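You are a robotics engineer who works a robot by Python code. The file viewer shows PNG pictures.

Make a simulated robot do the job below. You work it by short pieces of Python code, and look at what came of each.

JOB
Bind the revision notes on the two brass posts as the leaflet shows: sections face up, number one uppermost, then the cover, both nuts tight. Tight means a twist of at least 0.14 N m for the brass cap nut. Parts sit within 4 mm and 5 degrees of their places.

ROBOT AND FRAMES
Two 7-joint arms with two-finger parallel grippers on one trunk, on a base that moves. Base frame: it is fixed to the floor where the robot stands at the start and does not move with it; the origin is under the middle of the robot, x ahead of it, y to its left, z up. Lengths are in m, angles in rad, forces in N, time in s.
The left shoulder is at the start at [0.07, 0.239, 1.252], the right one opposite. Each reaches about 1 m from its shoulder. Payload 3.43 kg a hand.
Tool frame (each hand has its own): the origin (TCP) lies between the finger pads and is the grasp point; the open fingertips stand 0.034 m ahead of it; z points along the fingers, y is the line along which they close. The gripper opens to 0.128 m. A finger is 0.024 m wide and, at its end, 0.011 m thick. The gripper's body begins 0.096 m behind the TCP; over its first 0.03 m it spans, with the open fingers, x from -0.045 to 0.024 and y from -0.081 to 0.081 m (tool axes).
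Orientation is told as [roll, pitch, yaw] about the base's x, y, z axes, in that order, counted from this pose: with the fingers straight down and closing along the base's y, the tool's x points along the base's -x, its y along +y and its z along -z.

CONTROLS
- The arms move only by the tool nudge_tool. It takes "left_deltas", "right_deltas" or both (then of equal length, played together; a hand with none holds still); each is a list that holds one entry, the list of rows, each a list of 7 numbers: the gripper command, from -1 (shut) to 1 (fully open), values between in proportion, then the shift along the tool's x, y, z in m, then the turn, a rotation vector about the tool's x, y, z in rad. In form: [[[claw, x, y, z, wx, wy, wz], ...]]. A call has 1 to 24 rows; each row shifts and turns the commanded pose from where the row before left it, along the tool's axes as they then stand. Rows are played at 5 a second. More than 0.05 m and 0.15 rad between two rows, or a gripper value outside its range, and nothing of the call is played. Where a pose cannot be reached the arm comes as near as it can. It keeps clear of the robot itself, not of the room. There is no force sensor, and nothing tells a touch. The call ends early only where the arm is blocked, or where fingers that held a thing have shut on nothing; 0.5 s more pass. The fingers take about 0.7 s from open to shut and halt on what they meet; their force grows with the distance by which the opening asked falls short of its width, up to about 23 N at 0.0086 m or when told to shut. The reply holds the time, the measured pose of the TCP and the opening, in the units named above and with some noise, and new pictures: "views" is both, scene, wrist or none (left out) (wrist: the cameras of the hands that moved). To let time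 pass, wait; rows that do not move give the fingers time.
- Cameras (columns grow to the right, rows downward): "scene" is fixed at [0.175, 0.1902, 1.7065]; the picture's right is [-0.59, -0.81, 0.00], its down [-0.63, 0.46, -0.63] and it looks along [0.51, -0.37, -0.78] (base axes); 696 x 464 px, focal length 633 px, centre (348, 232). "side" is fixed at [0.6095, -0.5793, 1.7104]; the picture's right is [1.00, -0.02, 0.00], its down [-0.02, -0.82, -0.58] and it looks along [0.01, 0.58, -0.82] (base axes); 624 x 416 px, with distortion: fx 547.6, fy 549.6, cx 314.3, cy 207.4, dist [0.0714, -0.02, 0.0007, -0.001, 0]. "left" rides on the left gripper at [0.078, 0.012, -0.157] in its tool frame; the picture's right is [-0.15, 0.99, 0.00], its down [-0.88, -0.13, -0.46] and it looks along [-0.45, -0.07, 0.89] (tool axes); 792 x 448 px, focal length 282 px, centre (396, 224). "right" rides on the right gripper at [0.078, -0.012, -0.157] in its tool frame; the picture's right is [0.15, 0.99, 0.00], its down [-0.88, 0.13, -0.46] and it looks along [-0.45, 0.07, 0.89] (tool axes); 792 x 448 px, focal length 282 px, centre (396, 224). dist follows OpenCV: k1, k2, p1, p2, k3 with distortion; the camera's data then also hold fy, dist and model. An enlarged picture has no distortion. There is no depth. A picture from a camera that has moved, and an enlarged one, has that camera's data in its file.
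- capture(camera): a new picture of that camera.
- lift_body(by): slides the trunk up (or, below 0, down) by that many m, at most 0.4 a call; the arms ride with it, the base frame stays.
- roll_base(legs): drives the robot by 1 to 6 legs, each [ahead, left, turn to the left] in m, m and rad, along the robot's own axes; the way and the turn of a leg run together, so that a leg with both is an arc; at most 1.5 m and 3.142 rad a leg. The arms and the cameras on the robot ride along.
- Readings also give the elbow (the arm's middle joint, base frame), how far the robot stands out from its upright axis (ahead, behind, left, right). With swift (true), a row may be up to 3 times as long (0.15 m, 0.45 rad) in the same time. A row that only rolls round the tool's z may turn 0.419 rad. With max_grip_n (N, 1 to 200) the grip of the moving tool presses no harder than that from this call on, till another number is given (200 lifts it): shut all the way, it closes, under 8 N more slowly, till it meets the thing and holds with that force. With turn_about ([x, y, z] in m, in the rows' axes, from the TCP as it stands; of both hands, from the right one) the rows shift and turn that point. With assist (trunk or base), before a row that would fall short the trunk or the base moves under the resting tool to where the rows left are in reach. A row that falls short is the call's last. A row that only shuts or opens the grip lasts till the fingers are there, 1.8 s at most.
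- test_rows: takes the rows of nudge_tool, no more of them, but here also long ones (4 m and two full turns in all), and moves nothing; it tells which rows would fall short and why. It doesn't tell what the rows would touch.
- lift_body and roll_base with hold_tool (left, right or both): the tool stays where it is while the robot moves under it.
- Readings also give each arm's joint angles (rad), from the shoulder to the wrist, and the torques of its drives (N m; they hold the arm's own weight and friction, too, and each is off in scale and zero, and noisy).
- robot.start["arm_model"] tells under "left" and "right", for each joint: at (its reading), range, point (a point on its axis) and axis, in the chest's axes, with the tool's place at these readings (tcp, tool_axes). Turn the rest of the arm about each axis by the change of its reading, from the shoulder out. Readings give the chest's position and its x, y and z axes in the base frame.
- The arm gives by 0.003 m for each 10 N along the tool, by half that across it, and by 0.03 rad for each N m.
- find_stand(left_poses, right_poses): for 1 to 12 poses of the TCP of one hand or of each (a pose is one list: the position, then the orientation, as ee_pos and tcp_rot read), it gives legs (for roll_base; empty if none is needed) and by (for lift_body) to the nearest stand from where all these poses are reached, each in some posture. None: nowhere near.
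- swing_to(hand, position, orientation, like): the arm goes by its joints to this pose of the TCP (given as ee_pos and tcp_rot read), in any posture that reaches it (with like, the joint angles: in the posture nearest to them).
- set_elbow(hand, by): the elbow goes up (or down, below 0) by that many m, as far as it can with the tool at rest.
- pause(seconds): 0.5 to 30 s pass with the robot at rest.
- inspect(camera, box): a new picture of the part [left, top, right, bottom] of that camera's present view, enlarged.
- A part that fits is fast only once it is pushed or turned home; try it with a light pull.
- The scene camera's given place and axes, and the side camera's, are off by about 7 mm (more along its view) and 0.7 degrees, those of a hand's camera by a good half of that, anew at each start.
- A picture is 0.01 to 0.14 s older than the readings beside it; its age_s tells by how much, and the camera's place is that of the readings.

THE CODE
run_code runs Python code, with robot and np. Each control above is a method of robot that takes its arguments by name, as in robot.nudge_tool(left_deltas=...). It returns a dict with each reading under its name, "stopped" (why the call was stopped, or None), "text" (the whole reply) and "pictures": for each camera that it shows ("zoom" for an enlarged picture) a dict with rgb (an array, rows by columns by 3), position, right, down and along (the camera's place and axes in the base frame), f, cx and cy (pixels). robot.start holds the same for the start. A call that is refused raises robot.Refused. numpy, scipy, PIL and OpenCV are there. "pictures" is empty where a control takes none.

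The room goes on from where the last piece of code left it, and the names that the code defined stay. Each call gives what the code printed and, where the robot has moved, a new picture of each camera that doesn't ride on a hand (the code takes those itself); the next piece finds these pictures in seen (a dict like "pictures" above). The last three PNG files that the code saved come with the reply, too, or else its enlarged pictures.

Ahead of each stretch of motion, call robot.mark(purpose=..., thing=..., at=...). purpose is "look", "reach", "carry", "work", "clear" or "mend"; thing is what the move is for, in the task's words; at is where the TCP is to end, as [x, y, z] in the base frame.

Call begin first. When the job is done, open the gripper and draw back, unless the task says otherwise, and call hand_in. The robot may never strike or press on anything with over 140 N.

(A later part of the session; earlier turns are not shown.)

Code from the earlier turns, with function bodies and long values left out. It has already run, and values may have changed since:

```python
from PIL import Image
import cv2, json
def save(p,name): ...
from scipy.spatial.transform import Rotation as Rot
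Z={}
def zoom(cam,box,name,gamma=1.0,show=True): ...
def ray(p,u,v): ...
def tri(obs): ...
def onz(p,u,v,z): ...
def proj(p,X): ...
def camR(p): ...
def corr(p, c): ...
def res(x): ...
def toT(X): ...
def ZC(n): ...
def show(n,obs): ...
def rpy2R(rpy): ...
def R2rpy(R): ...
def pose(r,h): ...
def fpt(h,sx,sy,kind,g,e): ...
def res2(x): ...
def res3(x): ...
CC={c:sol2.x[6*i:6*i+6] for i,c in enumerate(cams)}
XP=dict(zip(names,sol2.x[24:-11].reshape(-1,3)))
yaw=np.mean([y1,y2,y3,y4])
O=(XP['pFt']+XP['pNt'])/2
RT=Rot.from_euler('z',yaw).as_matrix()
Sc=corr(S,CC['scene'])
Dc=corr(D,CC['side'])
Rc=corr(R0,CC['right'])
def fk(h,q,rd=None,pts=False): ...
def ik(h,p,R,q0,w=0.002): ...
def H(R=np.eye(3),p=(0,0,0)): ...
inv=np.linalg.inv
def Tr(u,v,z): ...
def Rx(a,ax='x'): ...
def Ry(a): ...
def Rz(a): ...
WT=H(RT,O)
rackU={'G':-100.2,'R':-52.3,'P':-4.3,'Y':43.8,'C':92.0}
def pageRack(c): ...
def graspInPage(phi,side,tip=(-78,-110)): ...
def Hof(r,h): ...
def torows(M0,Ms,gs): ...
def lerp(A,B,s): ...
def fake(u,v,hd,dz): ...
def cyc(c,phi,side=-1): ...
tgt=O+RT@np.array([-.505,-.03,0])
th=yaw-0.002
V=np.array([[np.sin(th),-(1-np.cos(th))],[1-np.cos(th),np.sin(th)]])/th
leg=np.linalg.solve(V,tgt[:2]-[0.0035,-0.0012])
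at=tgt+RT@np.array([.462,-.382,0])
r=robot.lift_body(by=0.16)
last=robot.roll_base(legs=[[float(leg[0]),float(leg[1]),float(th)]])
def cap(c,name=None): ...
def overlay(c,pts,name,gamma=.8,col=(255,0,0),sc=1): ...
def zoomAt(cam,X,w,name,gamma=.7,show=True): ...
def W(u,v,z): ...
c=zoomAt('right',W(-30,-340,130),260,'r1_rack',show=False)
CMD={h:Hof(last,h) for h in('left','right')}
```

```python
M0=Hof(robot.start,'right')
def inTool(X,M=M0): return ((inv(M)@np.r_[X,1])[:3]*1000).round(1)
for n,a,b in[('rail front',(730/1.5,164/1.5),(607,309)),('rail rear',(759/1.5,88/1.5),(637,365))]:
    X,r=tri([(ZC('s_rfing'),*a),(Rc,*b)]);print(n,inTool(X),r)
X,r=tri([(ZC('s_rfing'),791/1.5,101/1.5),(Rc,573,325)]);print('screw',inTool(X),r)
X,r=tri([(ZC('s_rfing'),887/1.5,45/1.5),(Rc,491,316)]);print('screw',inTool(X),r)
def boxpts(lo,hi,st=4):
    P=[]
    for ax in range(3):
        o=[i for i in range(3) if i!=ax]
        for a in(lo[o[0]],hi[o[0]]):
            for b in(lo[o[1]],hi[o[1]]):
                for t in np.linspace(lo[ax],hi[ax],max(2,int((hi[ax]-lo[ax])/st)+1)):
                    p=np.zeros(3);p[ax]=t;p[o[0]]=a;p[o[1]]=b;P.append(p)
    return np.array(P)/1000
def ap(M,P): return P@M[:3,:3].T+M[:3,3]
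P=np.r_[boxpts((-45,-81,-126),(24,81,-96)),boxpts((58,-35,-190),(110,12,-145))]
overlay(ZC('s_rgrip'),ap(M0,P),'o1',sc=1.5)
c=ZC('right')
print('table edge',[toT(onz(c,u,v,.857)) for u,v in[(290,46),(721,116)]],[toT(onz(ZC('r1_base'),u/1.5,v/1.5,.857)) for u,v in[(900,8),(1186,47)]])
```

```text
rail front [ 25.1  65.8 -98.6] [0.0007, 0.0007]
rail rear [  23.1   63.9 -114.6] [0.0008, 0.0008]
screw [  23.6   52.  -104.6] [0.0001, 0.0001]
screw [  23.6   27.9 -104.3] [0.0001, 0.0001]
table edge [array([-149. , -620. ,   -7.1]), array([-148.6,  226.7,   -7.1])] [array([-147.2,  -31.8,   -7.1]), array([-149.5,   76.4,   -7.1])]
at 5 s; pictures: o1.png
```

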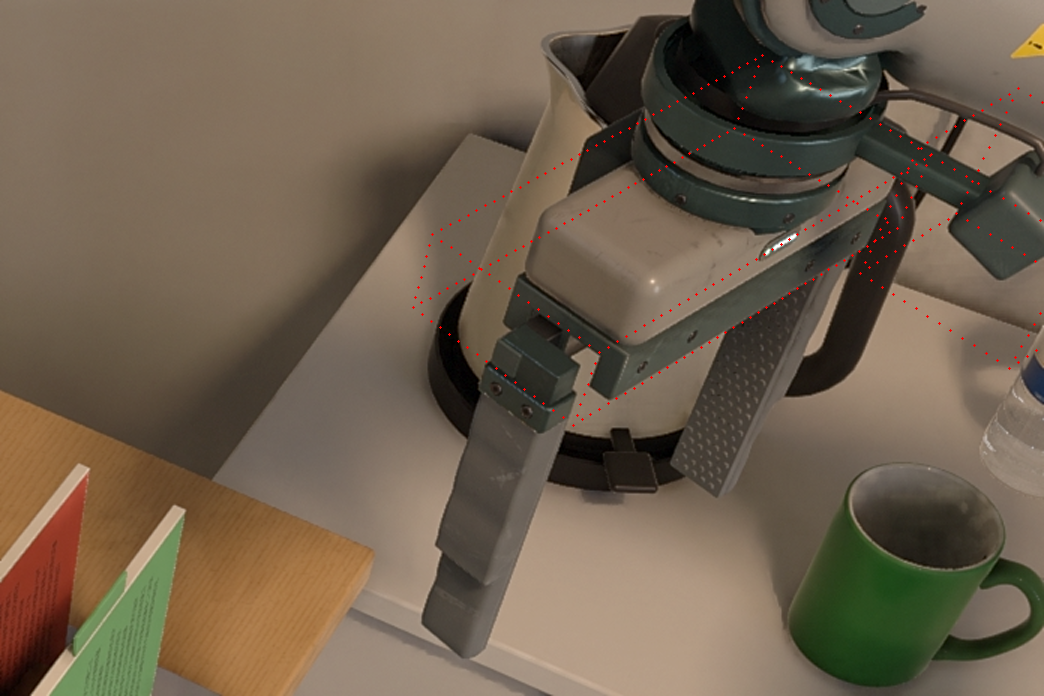

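```python
from scipy.interpolate import BSpline
def gw(mm): return float(np.clip(mm/64.-1,-1,1))
def curve(ctrl,n=400):
    # clamped quadratic B-spline through control poses (position + rotation vector about the first)
    k=min(2,len(ctrl)-1);m=len(ctrl);kn=np.r_[[0]*k,np.linspace(0,1,m-k+1),[1]*k]
    R0_=ctrl[0][:3,:3]
    c=np.array([np.r_[M[:3,3],Rot.from_matrix(R0_.T@M[:3,:3]).as_rotvec()] for M in ctrl])
    return [H(R0_@Rot.from_rotvec(x[3:]).as_matrix(),x[:3]) for x in BSpline(kn,c,k)(np.linspace(0,1,n))]
def timed(Ms,vp=.045,vr=.14,ein=(.45,.8),eout=(.8,.45)):
    d=[max(np.linalg.norm(b[:3,3]-a[:3,3])/vp,Rot.from_matrix(a[:3,:3].T@b[:3,:3]).magnitude()/vr,1e-9) for a,b in zip(Ms,Ms[1:])]
    s=np.r_[0,np.cumsum(d)];n=max(0,int(np.ceil(s[-1]-sum(ein)-sum(eout))))
    w=np.r_[ein,np.ones(n),eout];t=np.cumsum(w)/w.sum()*s[-1];out=[]
    for x in t:
        i=min(np.searchsorted(s,x)-1,len(Ms)-2);out.append(lerp(Ms[i],Ms[i+1],(x-s[i])/(s[i+1]-s[i])))
    return out
def gridpts(lo,hi,st=8):
    ax=[np.linspace(l,h,max(2,int((h-l)/st)+1)) for l,h in zip(lo,hi)];return np.stack(np.meshgrid(*ax),-1).reshape(-1,3)/1000
def handpts(w):
    P=[gridpts((-45,-66,-145),(25,66,-96)),gridpts((-45,-45,-280),(45,45,-145),12),gridpts((58,-35,-195),(110,35,-145))]
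    for s in(1,-1):
        P+=[gridpts((-12,w/2,-8),(12,w/2+11,34.5),4)*[1,s,1],gridpts((-13,w/2,-96),(13,w/2+18,-8),5)*[1,s,1]]
    return np.concatenate(P)
PAGE=gridpts((-108,-150,-2.8),(108,14,2.8),6)
inRack=set('GRPYC')
def obstacles(skip=''):
    B={'table':((-149,-620,-45),(350,240,-7)),'mat':((-141,-480,-7),(141,97,-3)),'back':((-108,-151,-3),(108,14.5,0)),
    'gN':((-119,-102,-3),(-108,-34,4.2)),'gR':((-54,-162,-3),(54,-151,4.2)),'postN':((-43,-3,0),(-37,3,36)),'postF':((37,-3,0),(43,3,36)),
    'cab':((-700,-1040,-800),(-40,-640,-20)),'kettle':((-330,-930,-40),(-70,-720,230)),'mug':((-470,-830,-40),(-320,-680,80)),'bottle':((-470,-1000,-40),(-300,-840,230))}
    for c in 'GRPYC':
        if c not in skip: B['wall'+c]=((rackU[c]-12,-412,-3),(rackU[c]+12,-270,48))
        else: B['wallA']=((rackU[c]-12,-412,-3),(rackU[c]-4,-270,48));B['wallB']=((rackU[c]+4,-412,-3),(rackU[c]+12,-270,48))
        if c in inRack and c not in skip: B['sheet'+c]=((rackU[c]-3,-450,-3),(rackU[c]+3,-234,159))
    return B
def clear(Ms,P,skip='',top=5):
    B=obstacles(skip);best={}
    for i,M in enumerate(Ms):
        Q=ap(inv(WT)@M,P)*1000
        for k,(lo,hi) in B.items():
            d=np.linalg.norm(np.maximum(0,np.maximum(np.array(lo)-Q,Q-np.array(hi))),axis=1).min()
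            if d<best.get(k,(1e9,))[0]: best[k]=(round(float(d),1),i)
        Ql=(Q-[168,0,-7])@Ry(30)[:3,:3]
        d=np.linalg.norm(np.maximum(0,np.maximum(np.array((0,-500,0))-Ql,Ql-np.array((30,-70,320)))),axis=1).min()
        if d<best.get('leaflet',(1e9,))[0]: best['leaflet']=(round(float(d),1),i)
    return sorted(best.items(),key=lambda x:x[1])[:top]
LOG=[]
def go(h,Ms,gs,**kw):
    global last
    if np.isscalar(gs): gs=[gs]*len(Ms)
    for i in range(0,len(Ms),24):
        last=robot.nudge_tool(**{h+'_deltas':[torows(CMD[h],Ms[i:i+24],gs[i:i+24])]},**kw)
        CMD[h]=Ms[i:i+24][-1];LOG.append((h,CMD[h],last))
        if last['stopped']: print('STOPPED',last['text']);CMD[h]=Hof(last,h);raise RuntimeError('stopped')
    M=Hof(last,h)
    print('t',last['time_s'],'T',toT(M[:3,3]),'err mm',(RT.T@(M[:3,3]-CMD[h][:3,3])*1000).round(1),'mrad',(RT.T@Rot.from_matrix(M[:3,:3]@CMD[h][:3,:3].T).as_rotvec()*1000).round(1),'w',last[h+'_width'])
    print('  q',last[h+'_joint angles'],'tau',last[h+'_joint torques'],'elbow',toT(last[h+'_elbow']).round(),'chest z',last['chest position'][2],[ (k,v) for k,v in last.items() if k not in robot.start])
G=graspInPage(32,-1,(-72,-104))
def carryPath(c,start,end):
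    g=pageRack(c)@G;u=rackU[c]
    def at(u,v,z,s): return H(lerp(g,end,s)[:3,:3],W(u,v,z))
    return curve([start,at(u,-440,235,0),at(u,-400,320,0),at(u*.5-55,-320,335,.3),at(-105,-200,270,.7),at(-101,-125,150,.97),end])
g=pageRack('P')@G;pre=g@Tr(0,0,-65)
path=timed(curve([CMD['right'],H(lerp(CMD['right'],pre,.8)[:3,:3],(g@Tr(0,0,-130))[:3,3]+[0,0,.02]),pre]))
print(len(path),clear(path,handpts(128))[:3],clear(path,handpts(26)))
for c_ in 'PGYRC':
    g=pageRack(c_)@G;cp=timed(carryPath(c_,g,WT@Tr(0,0,50)@G))
    print(c_,len(cp),clear(cp,handpts(6),c_,4),'\n   ',clear([M@inv(G) for M in cp],PAGE,c_,7))
```

```text
15 [('sheetY', (17.4, 14)), ('sheetR', (17.5, 14)), ('sheetG', (21.4, 14))] [('sheetP', (15.4, 14)), ('sheetR', (24.1, 14)), ('sheetY', (24.1, 14)), ('kettle', (27.8, 14)), ('sheetG', (69.9, 14))]
P 22 [('table', (20.0, 21)), ('sheetR', (24.0, 0)), ('sheetY', (24.1, 0)), ('mat', (27.7, 20))] 
    [('wallA', (1.2, 0)), ('wallB', (1.2, 0)), ('postN', (11.2, 21)), ('postF', (11.2, 21)), ('mat', (17.5, 0)), ('table', (21.5, 0)), ('sheetR', (30.9, 5))]
G 22 [('table', (20.0, 21)), ('sheetR', (23.9, 0)), ('mat', (27.7, 20)), ('gN', (28.1, 21))] 
    [('wallA', (1.2, 0)), ('wallB', (1.2, 0)), ('postN', (11.2, 21)), ('postF', (11.2, 21)), ('mat', (17.5, 0)), ('table', (21.5, 0)), ('wallR', (33.1, 0))]
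Y 22 [('table', (20.0, 21)), ('sheetP', (24.1, 0)), ('sheetC', (24.2, 0)), ('mat', (27.7, 20))] 
    [('wallA', (1.2, 0)), ('wallB', (1.2, 0)), ('postN', (11.2, 21)), ('postF', (11.2, 21)), ('mat', (17.5, 0)), ('table', (21.5, 0)), ('sheetP', (29.2, 5))]
R 22 [('table', (20.0, 21)), ('sheetG', (23.9, 0)), ('sheetP', (24.0, 0)), ('mat', (27.7, 20))] 
    [('wallA', (1.2, 0)), ('wallB', (1.2, 0)), ('postN', (11.2, 21)), ('postF', (11.2, 21)), ('mat', (17.5, 0)), ('table', (21.5, 0)), ('wallG', (33.1, 0))]
C 22 [('table', (20.0, 21)), ('sheetY', (24.2, 0)), ('mat', (27.7, 20)), ('gN', (28.1, 21))] 
    [('wallA', (1.2, 0)), ('wallB', (1.2, 0)), ('postN', (11.2, 21)), ('postF', (11.2, 21)), ('mat', (19.9, 0)), ('table', (23.9, 0)), ('sheetY', (28.6, 5))]
at 5 s; pictures: none, as the robot has not moved
```

```python
show('spout',[(Sc,553,31),(ZC('right'),72,38)])
show('kettle base',[(Sc,527,143),(ZC('right'),188,56)])
show('cab corner',[(Sc,530,59),(ZC('right'),85,77)])
print([toT(onz(Sc,u,v,1.05)) for u,v in[(596,43),(655,72)]])
print(robot.test_rows(right_deltas=[torows(CMD['right'],path,[0]*30)])['text'])
```

```text
spout [ 0.7646 -0.7221  1.0253] [-112.7 -843.9  161.2] [0.0011, 0.0011]
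kettle base [ 0.8008 -0.7986  0.6728] [-106.5 -928.3 -191.3] [0.0054, 0.0054]
cab corner [ 0.9183 -0.9032  0.7945] [  -34.7 -1068.2   -69.6] [0.0012, 0.0012]
[array([-197.6, -813. ,  185.9]), array([-306.9, -787.2,  185.9])]
every row is in reach
at 5 s; pictures: scene, side
```

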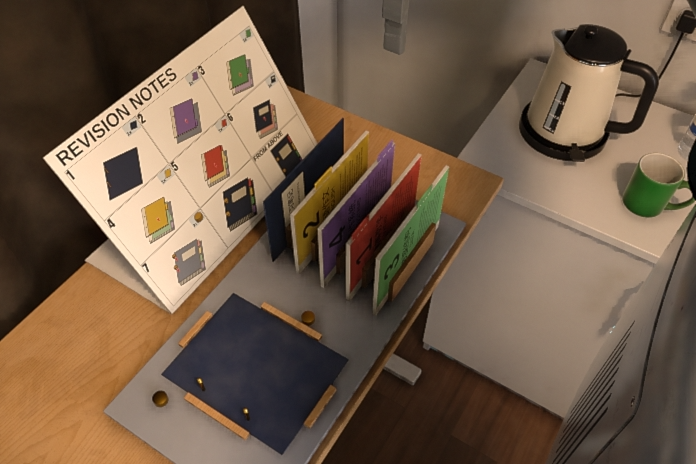

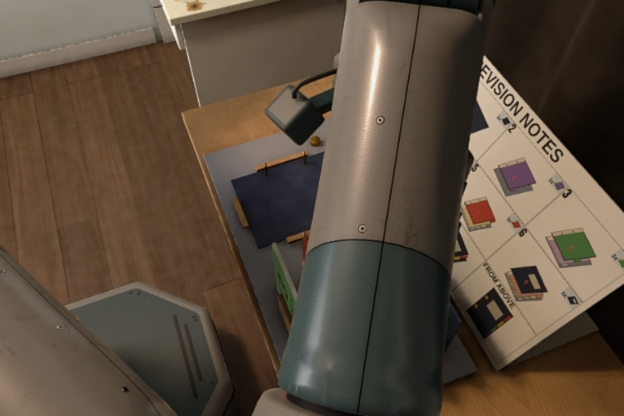

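```python
def mark(p,t,M): robot.mark(purpose=p,thing=t,at=[float(x) for x in M[:3,3]])
g=pageRack('P')@G
mark('reach','section 4',g)
go('right',path,[gw(x) for x in np.interp(np.arange(len(path)),[0,9],[118,26])])
c=cap('right','r2');overlay(c,XP.values(),'right')
c=zoomAt('right',W(-4,-440,145),240,'r2_z',show=False);overlay(c,XP.values(),'r2_z',sc=1.5)
```

```text
t 9.2 T [  -6.1 -496.4  166.2] err mm [-1.8  0.9  1. ] mrad [0.7 3.7 1.2] w 0.0263
  q [0.74, 1.232, -1.126, 1.265, -0.667, 1.361, -1.923] tau [11.94, 19.47, 9.43, 1.48, 0.89, 0.5, 0.06] elbow [-318. -660.  435.] chest z 1.4125 [("right joints allow a turn about the tool's z of", [5.236, -1.222])]
at 9 s; pictures: scene, side, right.png, r2_z.png
```

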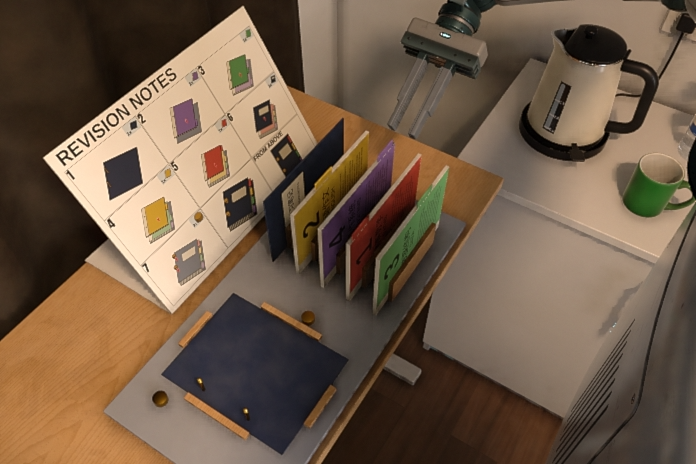

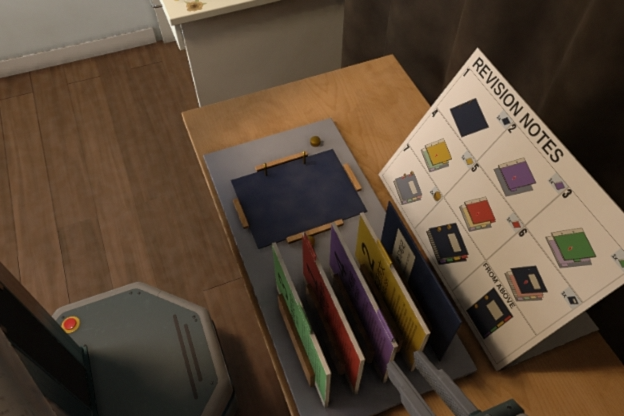

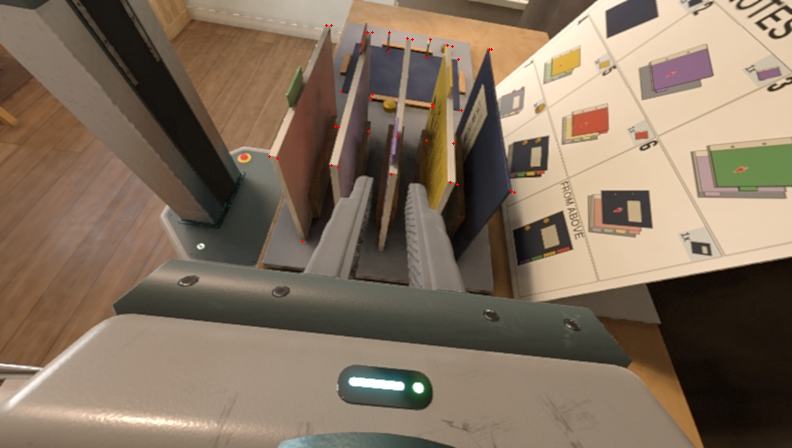

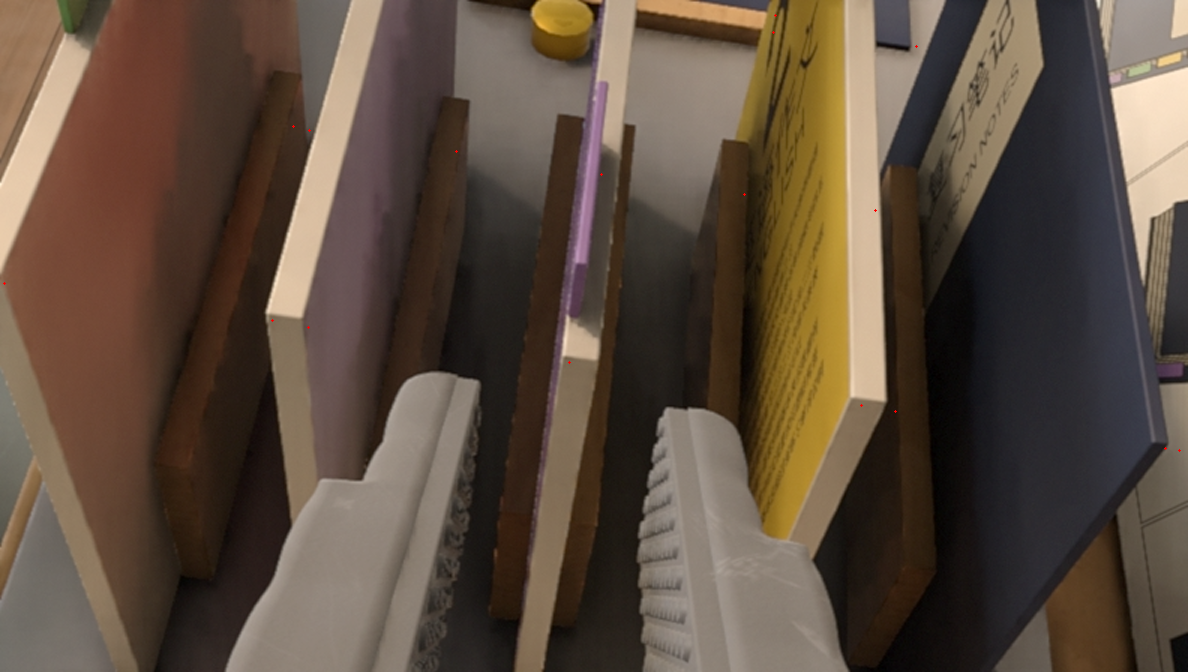

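```python
def shiftT(M,u=0,v=0,z=0): return H(M[:3,:3],M[:3,3]+RT@np.array([u,v,z])/1000)
g1=shiftT(g,0.7,-0.5,-0.5)
Ms=[lerp(CMD['right'],g1,s) for s in(.25,.6,.87,1)]
go('right',Ms+[g1],[gw(26)]*3+[gw(20),-1])
c=zoomAt('right',W(-4,-430,135),200,'r3_z',show=False);overlay(c,XP.values(),'r3_z',sc=1)
c=zoomAt('scene',W(-4,-430,135),116,'s3_z',show=False);overlay(c,XP.values(),'s3_z',sc=1)
```

```text
t 11.1 T [  -5.7 -442.7  130.7] err mm [-2.1 -0.   0.5] mrad [ 1.7 -0.  -0.7] w 0.0056
  q [0.686, 1.187, -1.133, 1.363, -0.695, 1.215, -1.894] tau [12.39, 18.69, 8.73, 2.13, 1.13, 1.1, 0.16] elbow [-312. -655.  410.] chest z 1.4124 [("right joints allow a turn about the tool's z of", [5.411, -1.222])]
at 11 s; pictures: scene, side, r3_z.png, s3_z.png
```

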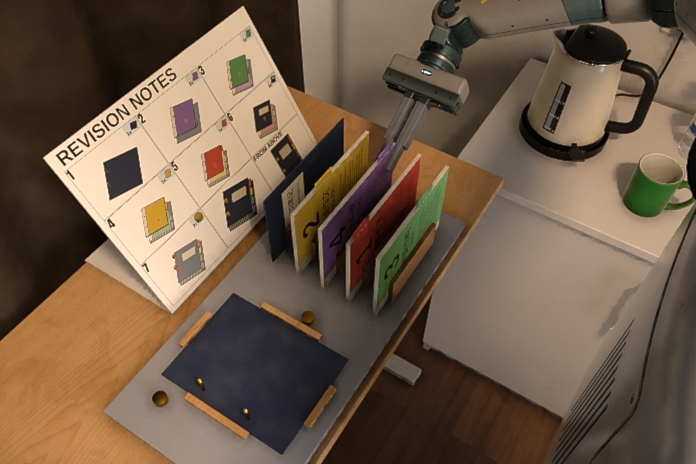

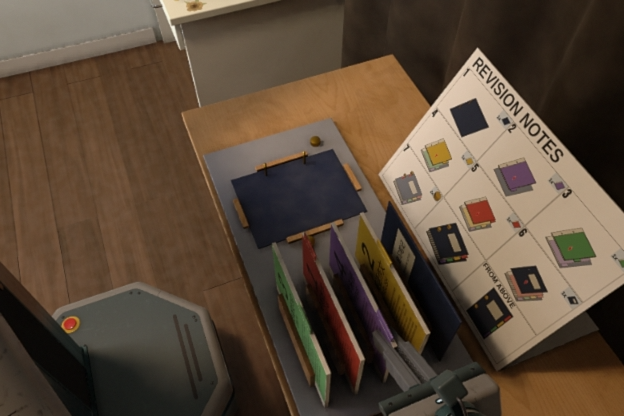

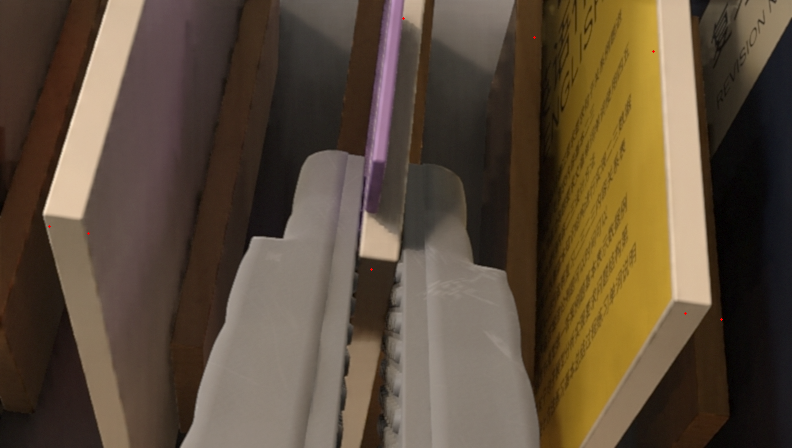

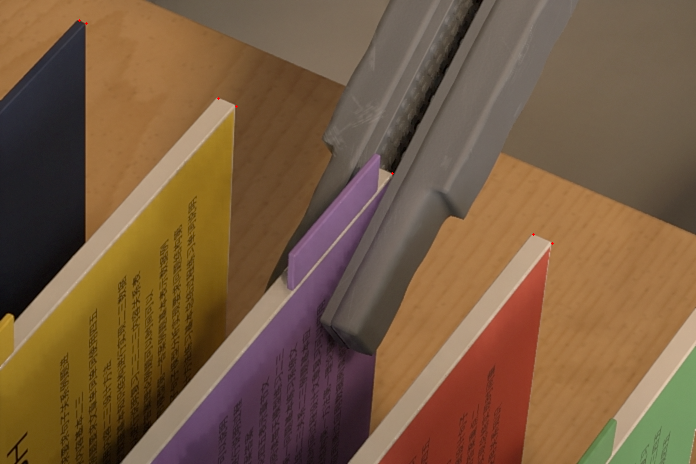

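```python
def carryPath(c,start,end):
    u=toT(start[:3,3])[0];e=toT(end[:3,3])
    def at(u,v,z,s): return H(lerp(start,end,s)[:3,:3],W(u,v,z))
    return curve([start,at(u,-440,235,0),at(u,-400,320,0),at(u*.5-55,-320,335,.3),at(-105,-200,270,.7),at(e[0],e[1]-3,150,.97),end])
PG=Tr(0,0,55)@Rx(-4)
end=WT@PG@G
cp=timed(carryPath('P',CMD['right'],end),ein=(.3,.6,.9),eout=(.8,.5,.25))
t=robot.test_rows(right_deltas=[torows(CMD['right'],cp,[-1]*30)])['text'];print(len(cp),t)
if 'every row' in t:
    mark('carry','section 4',WT@Tr(0,0,8)@Rx(-5)@G)
    go('right',cp,-1);inRack.discard('P')
    zoomAt('scene',W(0,0,45),116,'sA');zoomAt('side',W(0,0,45),104,'dA');zoomAt('right',W(0,0,45),200,'rA')
```

```text
23 every row is in reach
t 17.2 T [-103.2 -122.2   64.5] err mm [-2.3 -0.5  1. ] mrad [0.1 2.1 3. ] w 0.0056
  q [-0.325, 0.538, -0.684, 1.939, 1.061, 0.291, -2.482] tau [-0.18, 7.06, 2.23, 8.65, -0.48, 1.38, 0.03] elbow [-536. -470.  179.] chest z 1.4116 [("right joints allow a turn about the tool's z of", [5.76, -2.618])]
at 17 s; pictures: scene, side, sA.png, dA.png, rA.png
```

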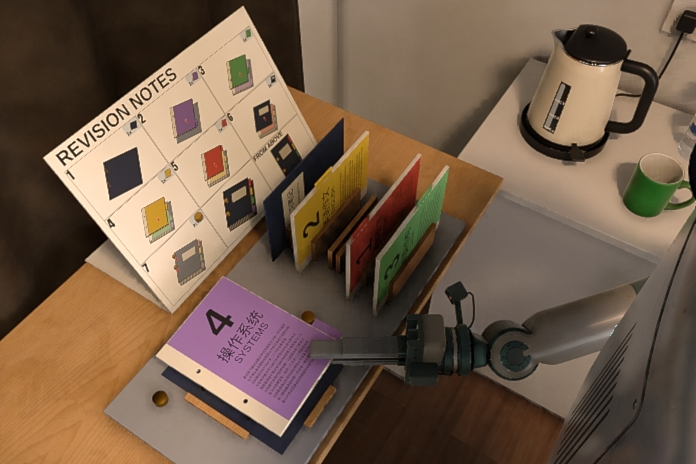

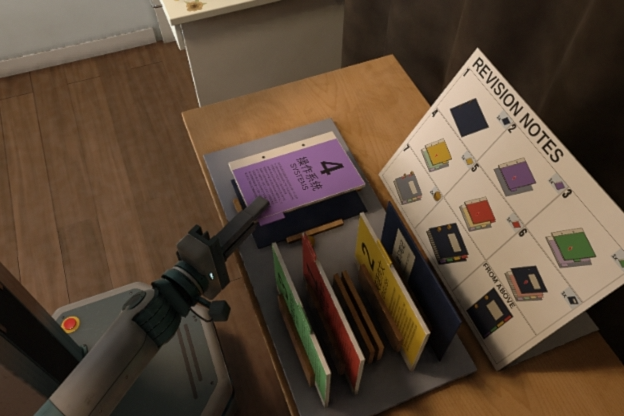

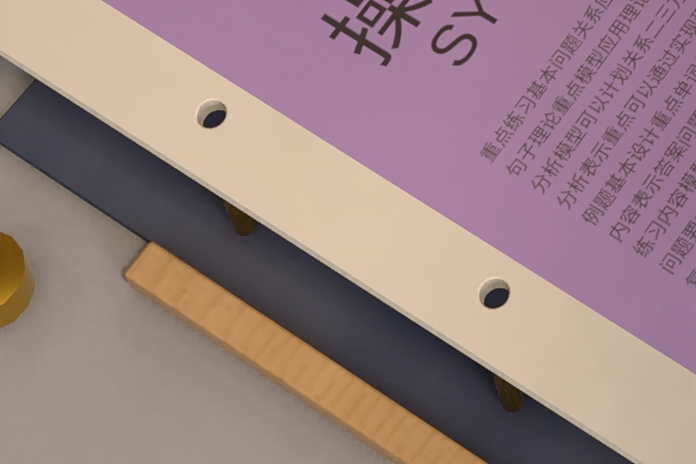

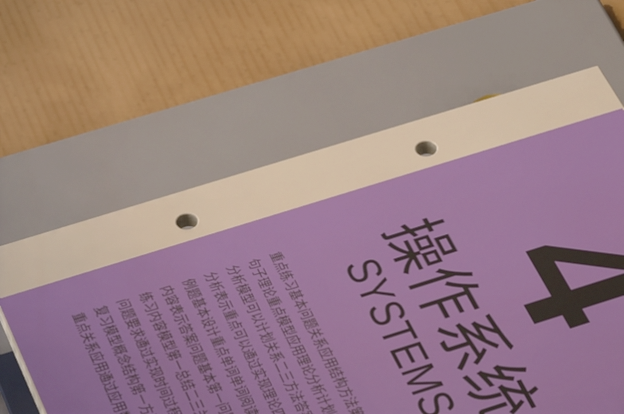

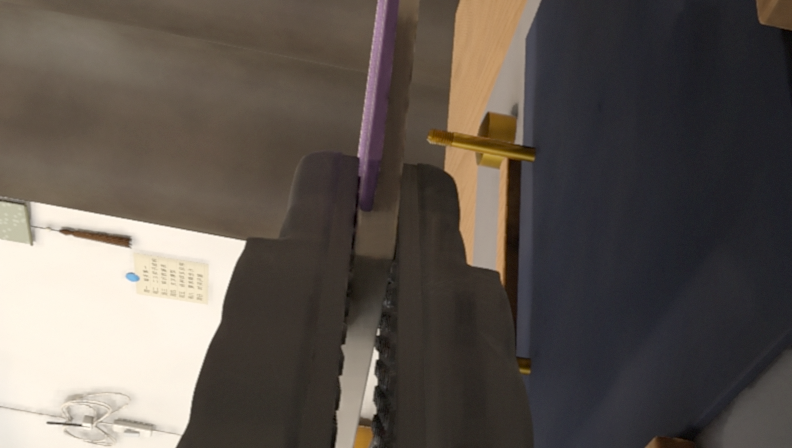

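```python
from scipy.ndimage import map_coordinates, gaussian_filter
from scipy.optimize import minimize
ang=np.linspace(0,2*np.pi,60,endpoint=False);circ=np.stack([np.cos(ang),np.sin(ang),0*ang],1)
def fit_circle(c,X,Rn,r0,search=22,dr=.00035):
    im=gaussian_filter(c['rgb'].astype(float),(.6,.6,0));q0=proj(c,X)
    def score(du,dv,r):
        a=proj(c,X+(r-dr)*circ@Rn.T)+[du,dv]-.5;b=proj(c,X+(r+dr)*circ@Rn.T)+[du,dv]-.5
        A=np.stack([map_coordinates(im[...,k],a.T[::-1],order=1) for k in range(3)],1);B=np.stack([map_coordinates(im[...,k],b.T[::-1],order=1) for k in range(3)],1)
        m=np.median(B,0)
        return np.mean(np.sqrt(np.linalg.norm(A-B,axis=1)))-.5*np.mean(np.sqrt(np.linalg.norm(B-m,axis=1)+4))
    best=max((score(a,b,r0),a,b) for a in range(-search,search+1,2) for b in range(-search,search+1,2))
    x0=np.array([best[1],best[2],r0*3000])
    s=minimize(lambda x:-score(x[0],x[1],x[2]/3000),x0,method='Nelder-Mead',options={'initial_simplex':np.r_[[x0],x0+np.eye(3)*.8]})
    return q0+s.x[:2],s.x[2]/3000,-s.fun
def holes(PGe,t=2.8,r0=.0037,search=22):
    M=WT@PGe;mid=ap(M,np.array([0,0,t/1000]))
    cs=[zoomAt('scene',mid,116,'sA',show=False),zoomAt('side',mid,104,'dA',show=False)];out=[];tiles=[]
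    for u in(-40,40):
        X=ap(M,np.array([u,0,t])/1000);obs=[];rr=[]
        for c in cs:
            q,r,sc=fit_circle(c,X,M[:3,:3],r0,search);obs.append((c,*q));rr.append(round(r*2000,2))
            x0,y0=int(q[0])-30,int(q[1])-30
            tile=cv2.resize((255*(c['rgb'][y0:y0+60,x0:x0+60]/255.)**.6).astype(np.uint8),None,fx=5,fy=5,interpolation=cv2.INTER_CUBIC)
            for a in (proj(c,X+r*circ[::4]@M[:3,:3].T)-proj(c,X)+q-[x0,y0])*5: cv2.circle(tile,(int(a[0]),int(a[1])),1,(255,0,0),-1)
            tiles.append(tile)
        P,e=tri(obs);out.append(RT.T@(P-O)*1000);print('hole',out[-1].round(2),e,'dia',rr)
    Image.fromarray(np.concatenate(tiles,1)).save('holes.png')
    d=out[1]-out[0];print('mid',((out[0]+out[1])/2).round(2),'yaw deg',np.degrees(np.arctan2(d[1],d[0])).round(2),'pitch',np.degrees(np.arctan2(d[2],d[0])).round(2),'len',np.linalg.norm(d).round(2))
    return np.array(out)
hh=holes(PG)
c1=zoomAt('scene',W(0,-65,60),250,'sB');c2=zoomAt('side',W(0,-65,60),170,'dB')
```

```text
hole [-41.78  -2.3   58.24] [0.0, 0.0] dia [np.float64(6.7), np.float64(6.72)]
hole [38.27 -1.93 58.01] [0.0, 0.0] dia [np.float64(6.67), np.float64(6.71)]
mid [-1.75 -2.11 58.12] yaw deg 0.27 pitch -0.17 len 80.04
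at 17 s; pictures: holes.png, sB.png, dB.png
```

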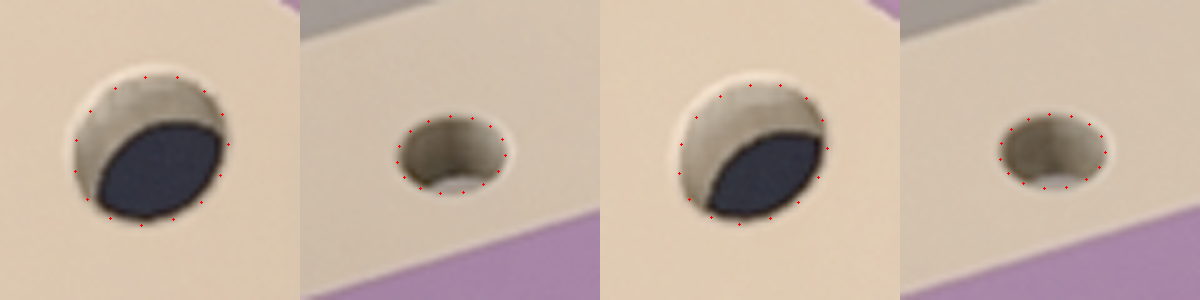

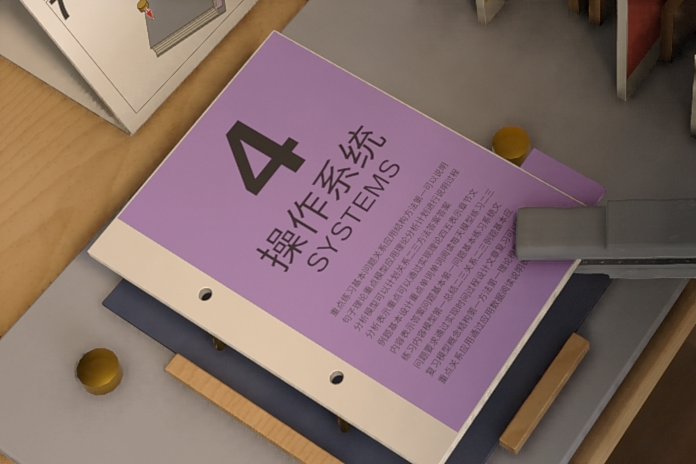

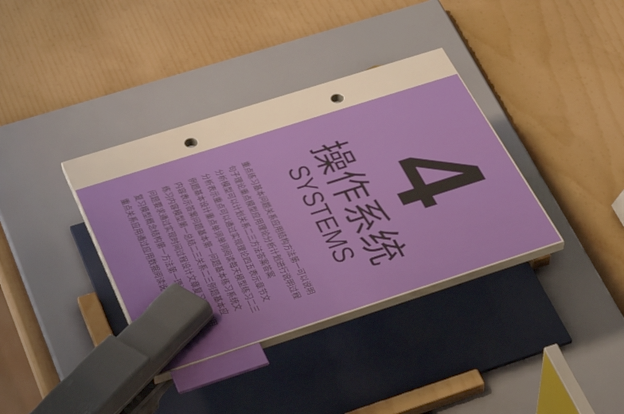

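```python
def tile(c,Xc,pts,half=(30,55),sc=5,gamma=.55):
    q=proj(c,Xc);x0,y0=int(q[0])-half[0],int(q[1])-half[1]
    src=np.pad(c['rgb'],((200,200),(200,200),(0,0)))[y0+200:y0+200+2*half[1],x0+200:x0+200+2*half[0]]
    t=cv2.resize((255*(src/255.)**gamma).astype(np.uint8),None,fx=sc,fy=sc,interpolation=cv2.INTER_CUBIC)
    if len(pts):
        for a in (proj(c,np.array(pts))-[x0,y0])*sc: cv2.circle(t,(int(a[0]),int(a[1])),1,(255,0,0),-1)
    return t
ts=[]
for u in(-40,40):
    pts=np.concatenate([W(u,0,z)+r*circ[::4]/1000 for z,r in[(0,2.5),(15,2.5),(35.8,1.4)]])
    for n in('s_posts','d_posts'): ts.append(tile(ZC(n),W(u,0,18),pts))
Image.fromarray(np.concatenate(ts,1)).save('posts.png')
show('FR',[(c1,275.5,30.5),(c2,564,241.5)]);show('FL',[(c1,88,252),(c2,442.5,48)])
```

```text
FR [0.7109 0.0156 0.931 ] [ 103.7 -136.6   66.9] [0.0004, 0.0004]
FL [0.6571 0.1532 0.9206] [103.2  11.2  56.5] [0.0003, 0.0003]
at 17 s; pictures: posts.png
```

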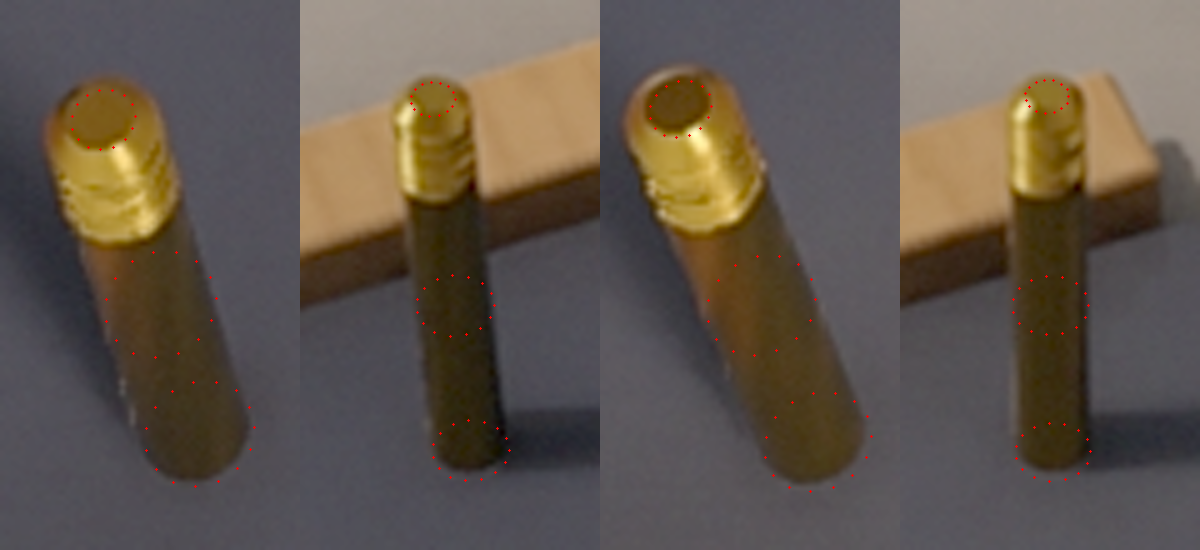

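```python
def actual(hh,tilt,t=2.8):
    d=hh[1]-hh[0];m=hh.mean(0)
    return Tr(*m)@Rz(np.degrees(np.arctan2(d[1],d[0])))@Ry(-np.degrees(np.arctan2(d[2],d[0])))@Rx(-tilt)@Tr(0,0,-t)
Ge=inv(WT@actual(hh,4))@CMD['right']
PG=Tr(0,0,40.5)@Rx(-4);M=WT@PG@Ge
go('right',[lerp(CMD['right'],M,s) for s in(.55,.88,1)],-1)
hh=holes(PG,r0=.00335,search=12)
_=zoomAt('right',W(40,0,30),140,'rA')
```

```text
t 18.1 T [-102.1 -118.8   49.4] err mm [-2.4  0.2  1. ] mrad [ 1.7  2.5 -2.2] w 0.0056
  q [-0.298, 0.531, -0.723, 1.885, 1.03, 0.34, -2.445] tau [0.22, 5.96, 2.87, 8.61, -0.57, 1.43, 0.07] elbow [-530. -462.  176.] chest z 1.4117 [("right joints allow a turn about the tool's z of", [5.585, -2.618])]
hole [-39.18   0.6   43.57] [0.0, 0.0] dia [np.float64(6.69), np.float64(6.73)]
hole [40.92  0.23 43.51] [0.0, 0.0] dia [np.float64(6.73), np.float64(6.65)]
mid [ 0.87  0.41 43.54] yaw deg -0.27 pitch -0.05 len 80.1
at 18 s; pictures: scene, side, holes.png, rA.png
```

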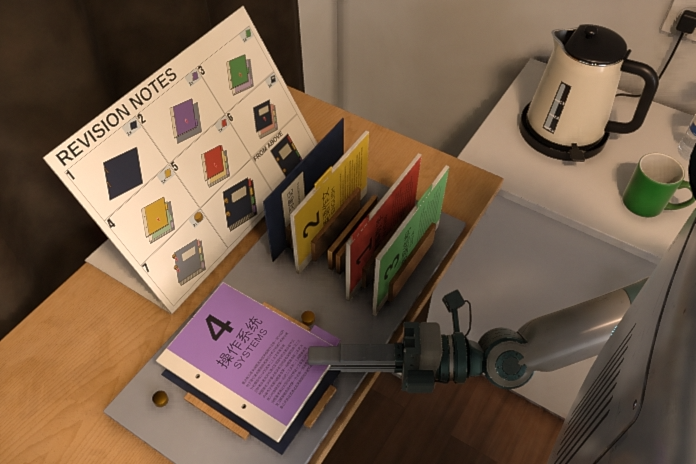

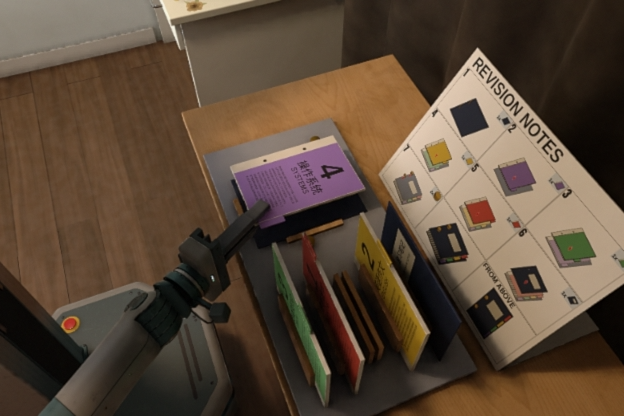

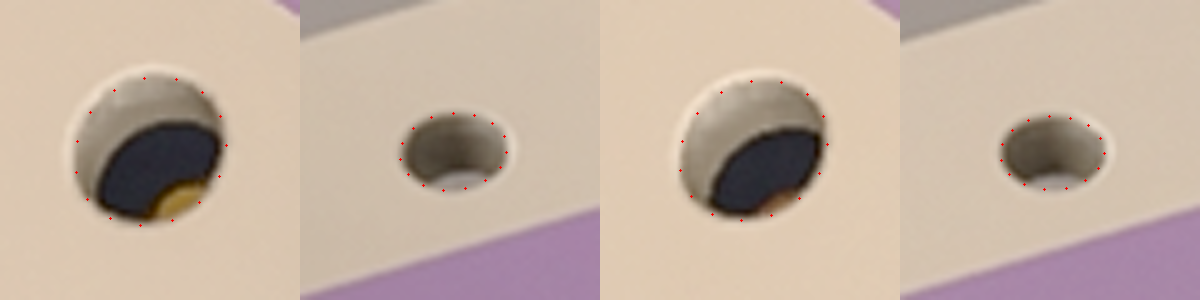

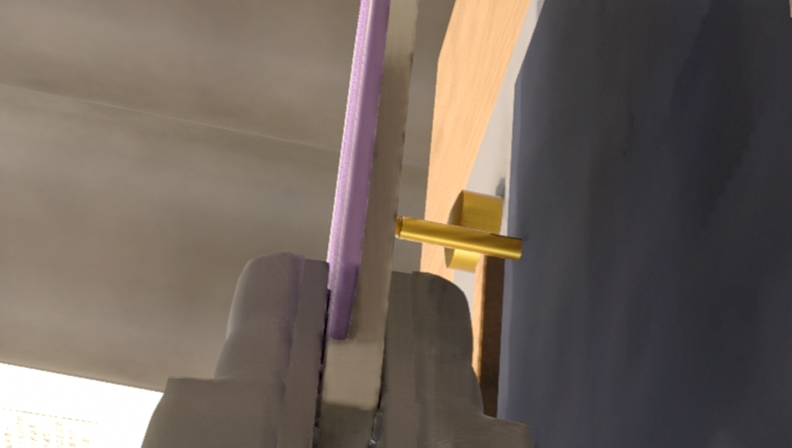

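```python
Ge0=Ge;Ge=inv(WT@actual(hh,4))@CMD['right'];Ge=lerp(Ge0,Ge,.8)
go('right',[WT@Tr(0,0,z)@Rx(-4)@Ge for z in(39,36,32,28)],-1)
def look(z):
    a=zoomAt('scene',W(0,0,z),116,'sA',show=False);b=zoomAt('side',W(0,0,z),104,'dA',show=False)
    ts=[tile(c,W(u,0,z+4),W(u,0,z)+.0033*circ[::4],(36,50),4,.7) for u in(-40,40) for c in(a,b)]
    Image.fromarray(np.concatenate(ts,1)).save('holes.png')
look(30.8)
_=zoomAt('right',W(40,0,20),200,'rA')
```

```text
t 19.4 T [-101.9 -117.7   38.4] err mm [-2.   1.7  2.7] mrad [13.4 -2.5 -4.3] w 0.0056
  q [-0.265, 0.543, -0.771, 1.834, 0.995, 0.398, -2.386] tau [-0.14, 8.27, 2.63, 7.05, -0.48, 0.88, -0.11] elbow [-517. -472.  178.] chest z 1.4117 [("right joints allow a turn about the tool's z of", [5.585, -2.443])]
at 19 s; pictures: scene, side, holes.png, rA.png
```

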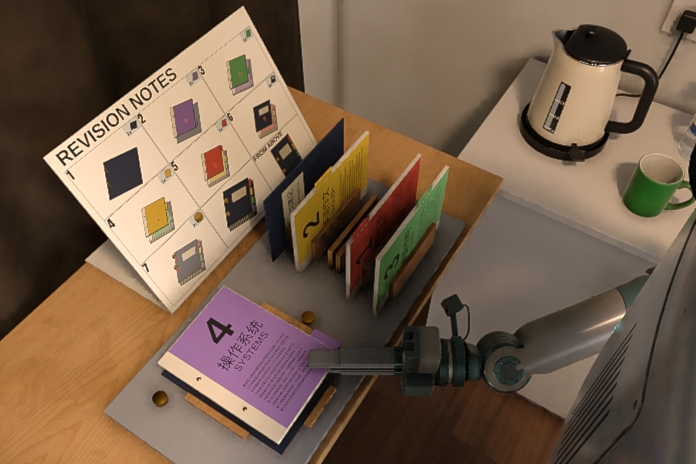

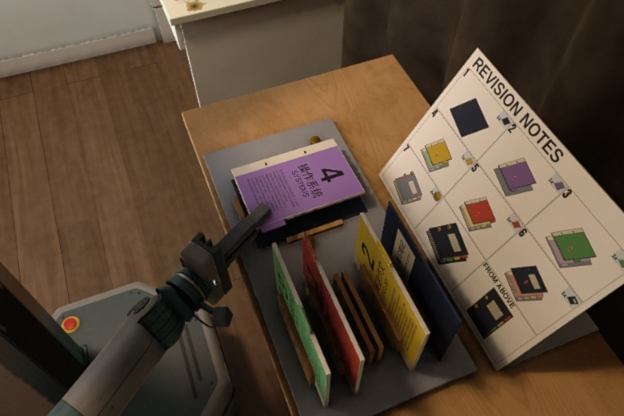

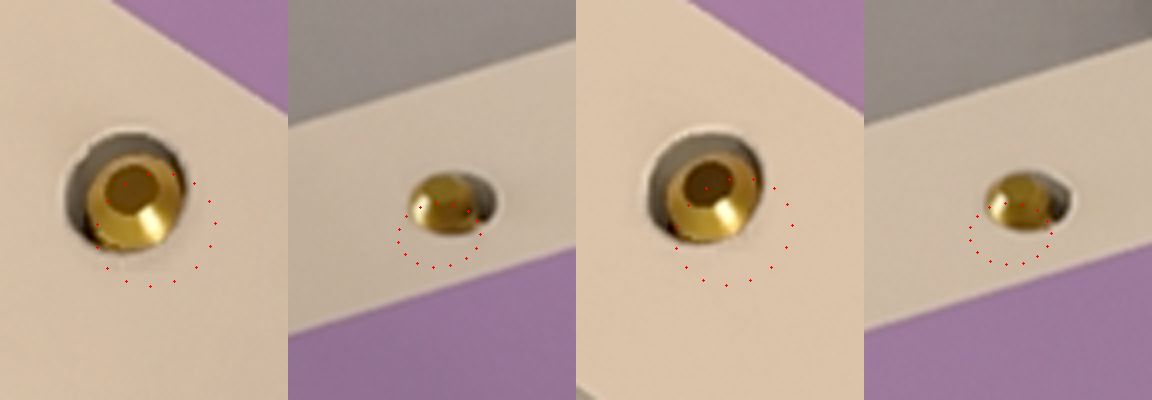

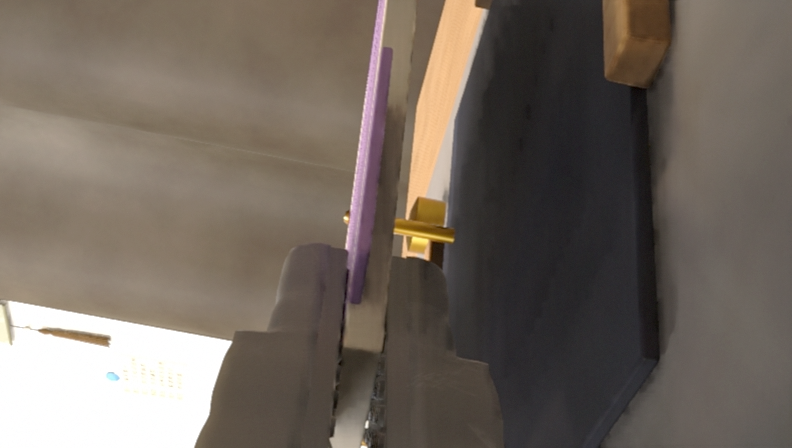

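```python
hh=holes(Tr(0.5,0,32.5)@Rx(-3),r0=.00335,search=4)
print(LOG[-2][2]['text'][:1500])
for h_,c_,r_ in LOG: 
    p,R=fk('right',r_['right_joint angles'],r_);print(toT(p)-toT(c_[:3,3]),(RT.T@Rot.from_matrix(R@c_[:3,:3].T).as_rotvec()*1000).round(1))
```

```text
hole [-38.6    0.07  34.04] [0.0, 0.0] dia [np.float64(6.89), np.float64(6.92)]
hole [41.49 -0.21 34.36] [0.0, 0.0] dia [np.float64(6.88), np.float64(6.96)]
mid [ 1.44 -0.07 34.2 ] yaw deg -0.2 pitch 0.24 len 80.09
time_s: 18.1
left_ee_pos: [0.7043, 0.3289, 1.2914]
left_tcp_rot: [0.001, 0.003, 0.365]
left_width: 0.1279
left_joint angles: [1.593, 0.457, -1.269, 1.271, 1.494, -1.874, 0.805]
left_joint torques: [30.72, 1.33, 9.2, 1.35, 0.05, 0.07, -0.07]
left_elbow: [0.3946, 0.4388, 1.4308]
right_ee_pos: [0.5126, -0.0421, 0.9135]
right_tcp_rot: [-1.535, 0.058, 2.493]
right_width: 0.0056
right_joint angles: [-0.298, 0.531, -0.723, 1.885, 1.03, 0.34, -2.445]
right_joint torques: [0.22, 5.96, 2.87, 8.61, -0.57, 1.43, 0.07]
right_elbow: [0.2379, -0.5165, 1.0398]
right joints allow a turn about the tool's z of: [5.585, -2.618]
trunk travel left (down, up): [-0.892, 0.048]
robot x, y, heading: [0.1008, -0.1045, 0.363]
stands out: [0.775, 0.299, 0.485, 0.522]
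chest position: [0.1043, -0.1037, 1.4117]
chest axes: [[0.9341, 0.3569, -0.0031], [-0.3569, 0.9341, 0.0001], [0.0029, 0.001, 1.0]]
[-4.4  0.4  4. ] [-0.6  0.2  0.7]
[-4.5  1.   4. ] [-0.  -4.6 -0.9]
[-6.4  0.2  2.8] [-1.3 -1.5  2.7]
[-5.6  1.   3.4] [ 2.7 -0.8 -2.2]
[-4.5  1.   3.8] [11.9 -5.5 -4.7]
at 19 s; pictures: holes.png
```

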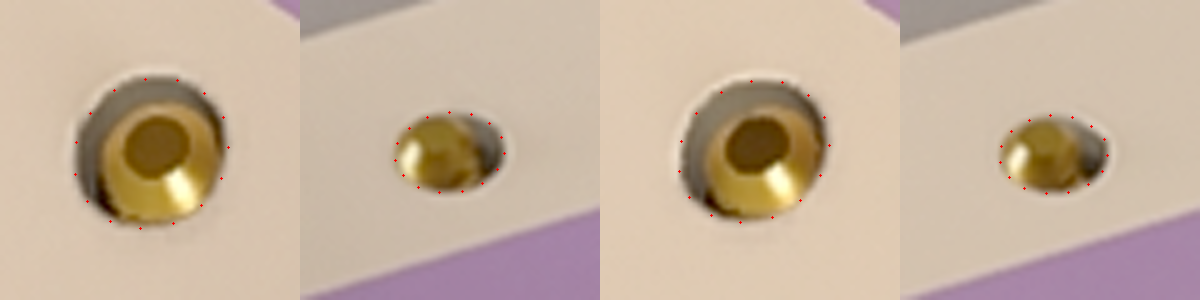

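```python
Ms=[WT@Tr(du,0,z)@Rx(-t)@Ge for du,z,t in[(-1.3,27,4.4),(-1.5,23,5),(-1.5,18,5.5),(-1.5,13,6),(-1.5,9.5,6.3),(-1.5,8,6.3)]]
go('right',Ms,-1)
look(10.8)
_=zoomAt('right',W(-30,-70,10),260,'rA',.6)
_=zoomAt('side',W(-30,-90,10),130,'dB',.6)
```

```text
t 20.9 T [-100.9 -119.9   28.8] err mm [ 0.5 -0.8  8.4] mrad [ 41.3 -26.7  -8.7] w 0.0086
  q [-0.244, 0.543, -0.803, 1.789, 0.955, 0.45, -2.36] tau [-4.08, 8.98, 0.35, 2.64, -0.27, -1.79, -0.6] elbow [-514. -469.  175.] chest z 1.4116 [("right joints allow a turn about the tool's z of", [5.585, -2.443])]
at 21 s; pictures: scene, side, holes.png, rA.png, dB.png
```

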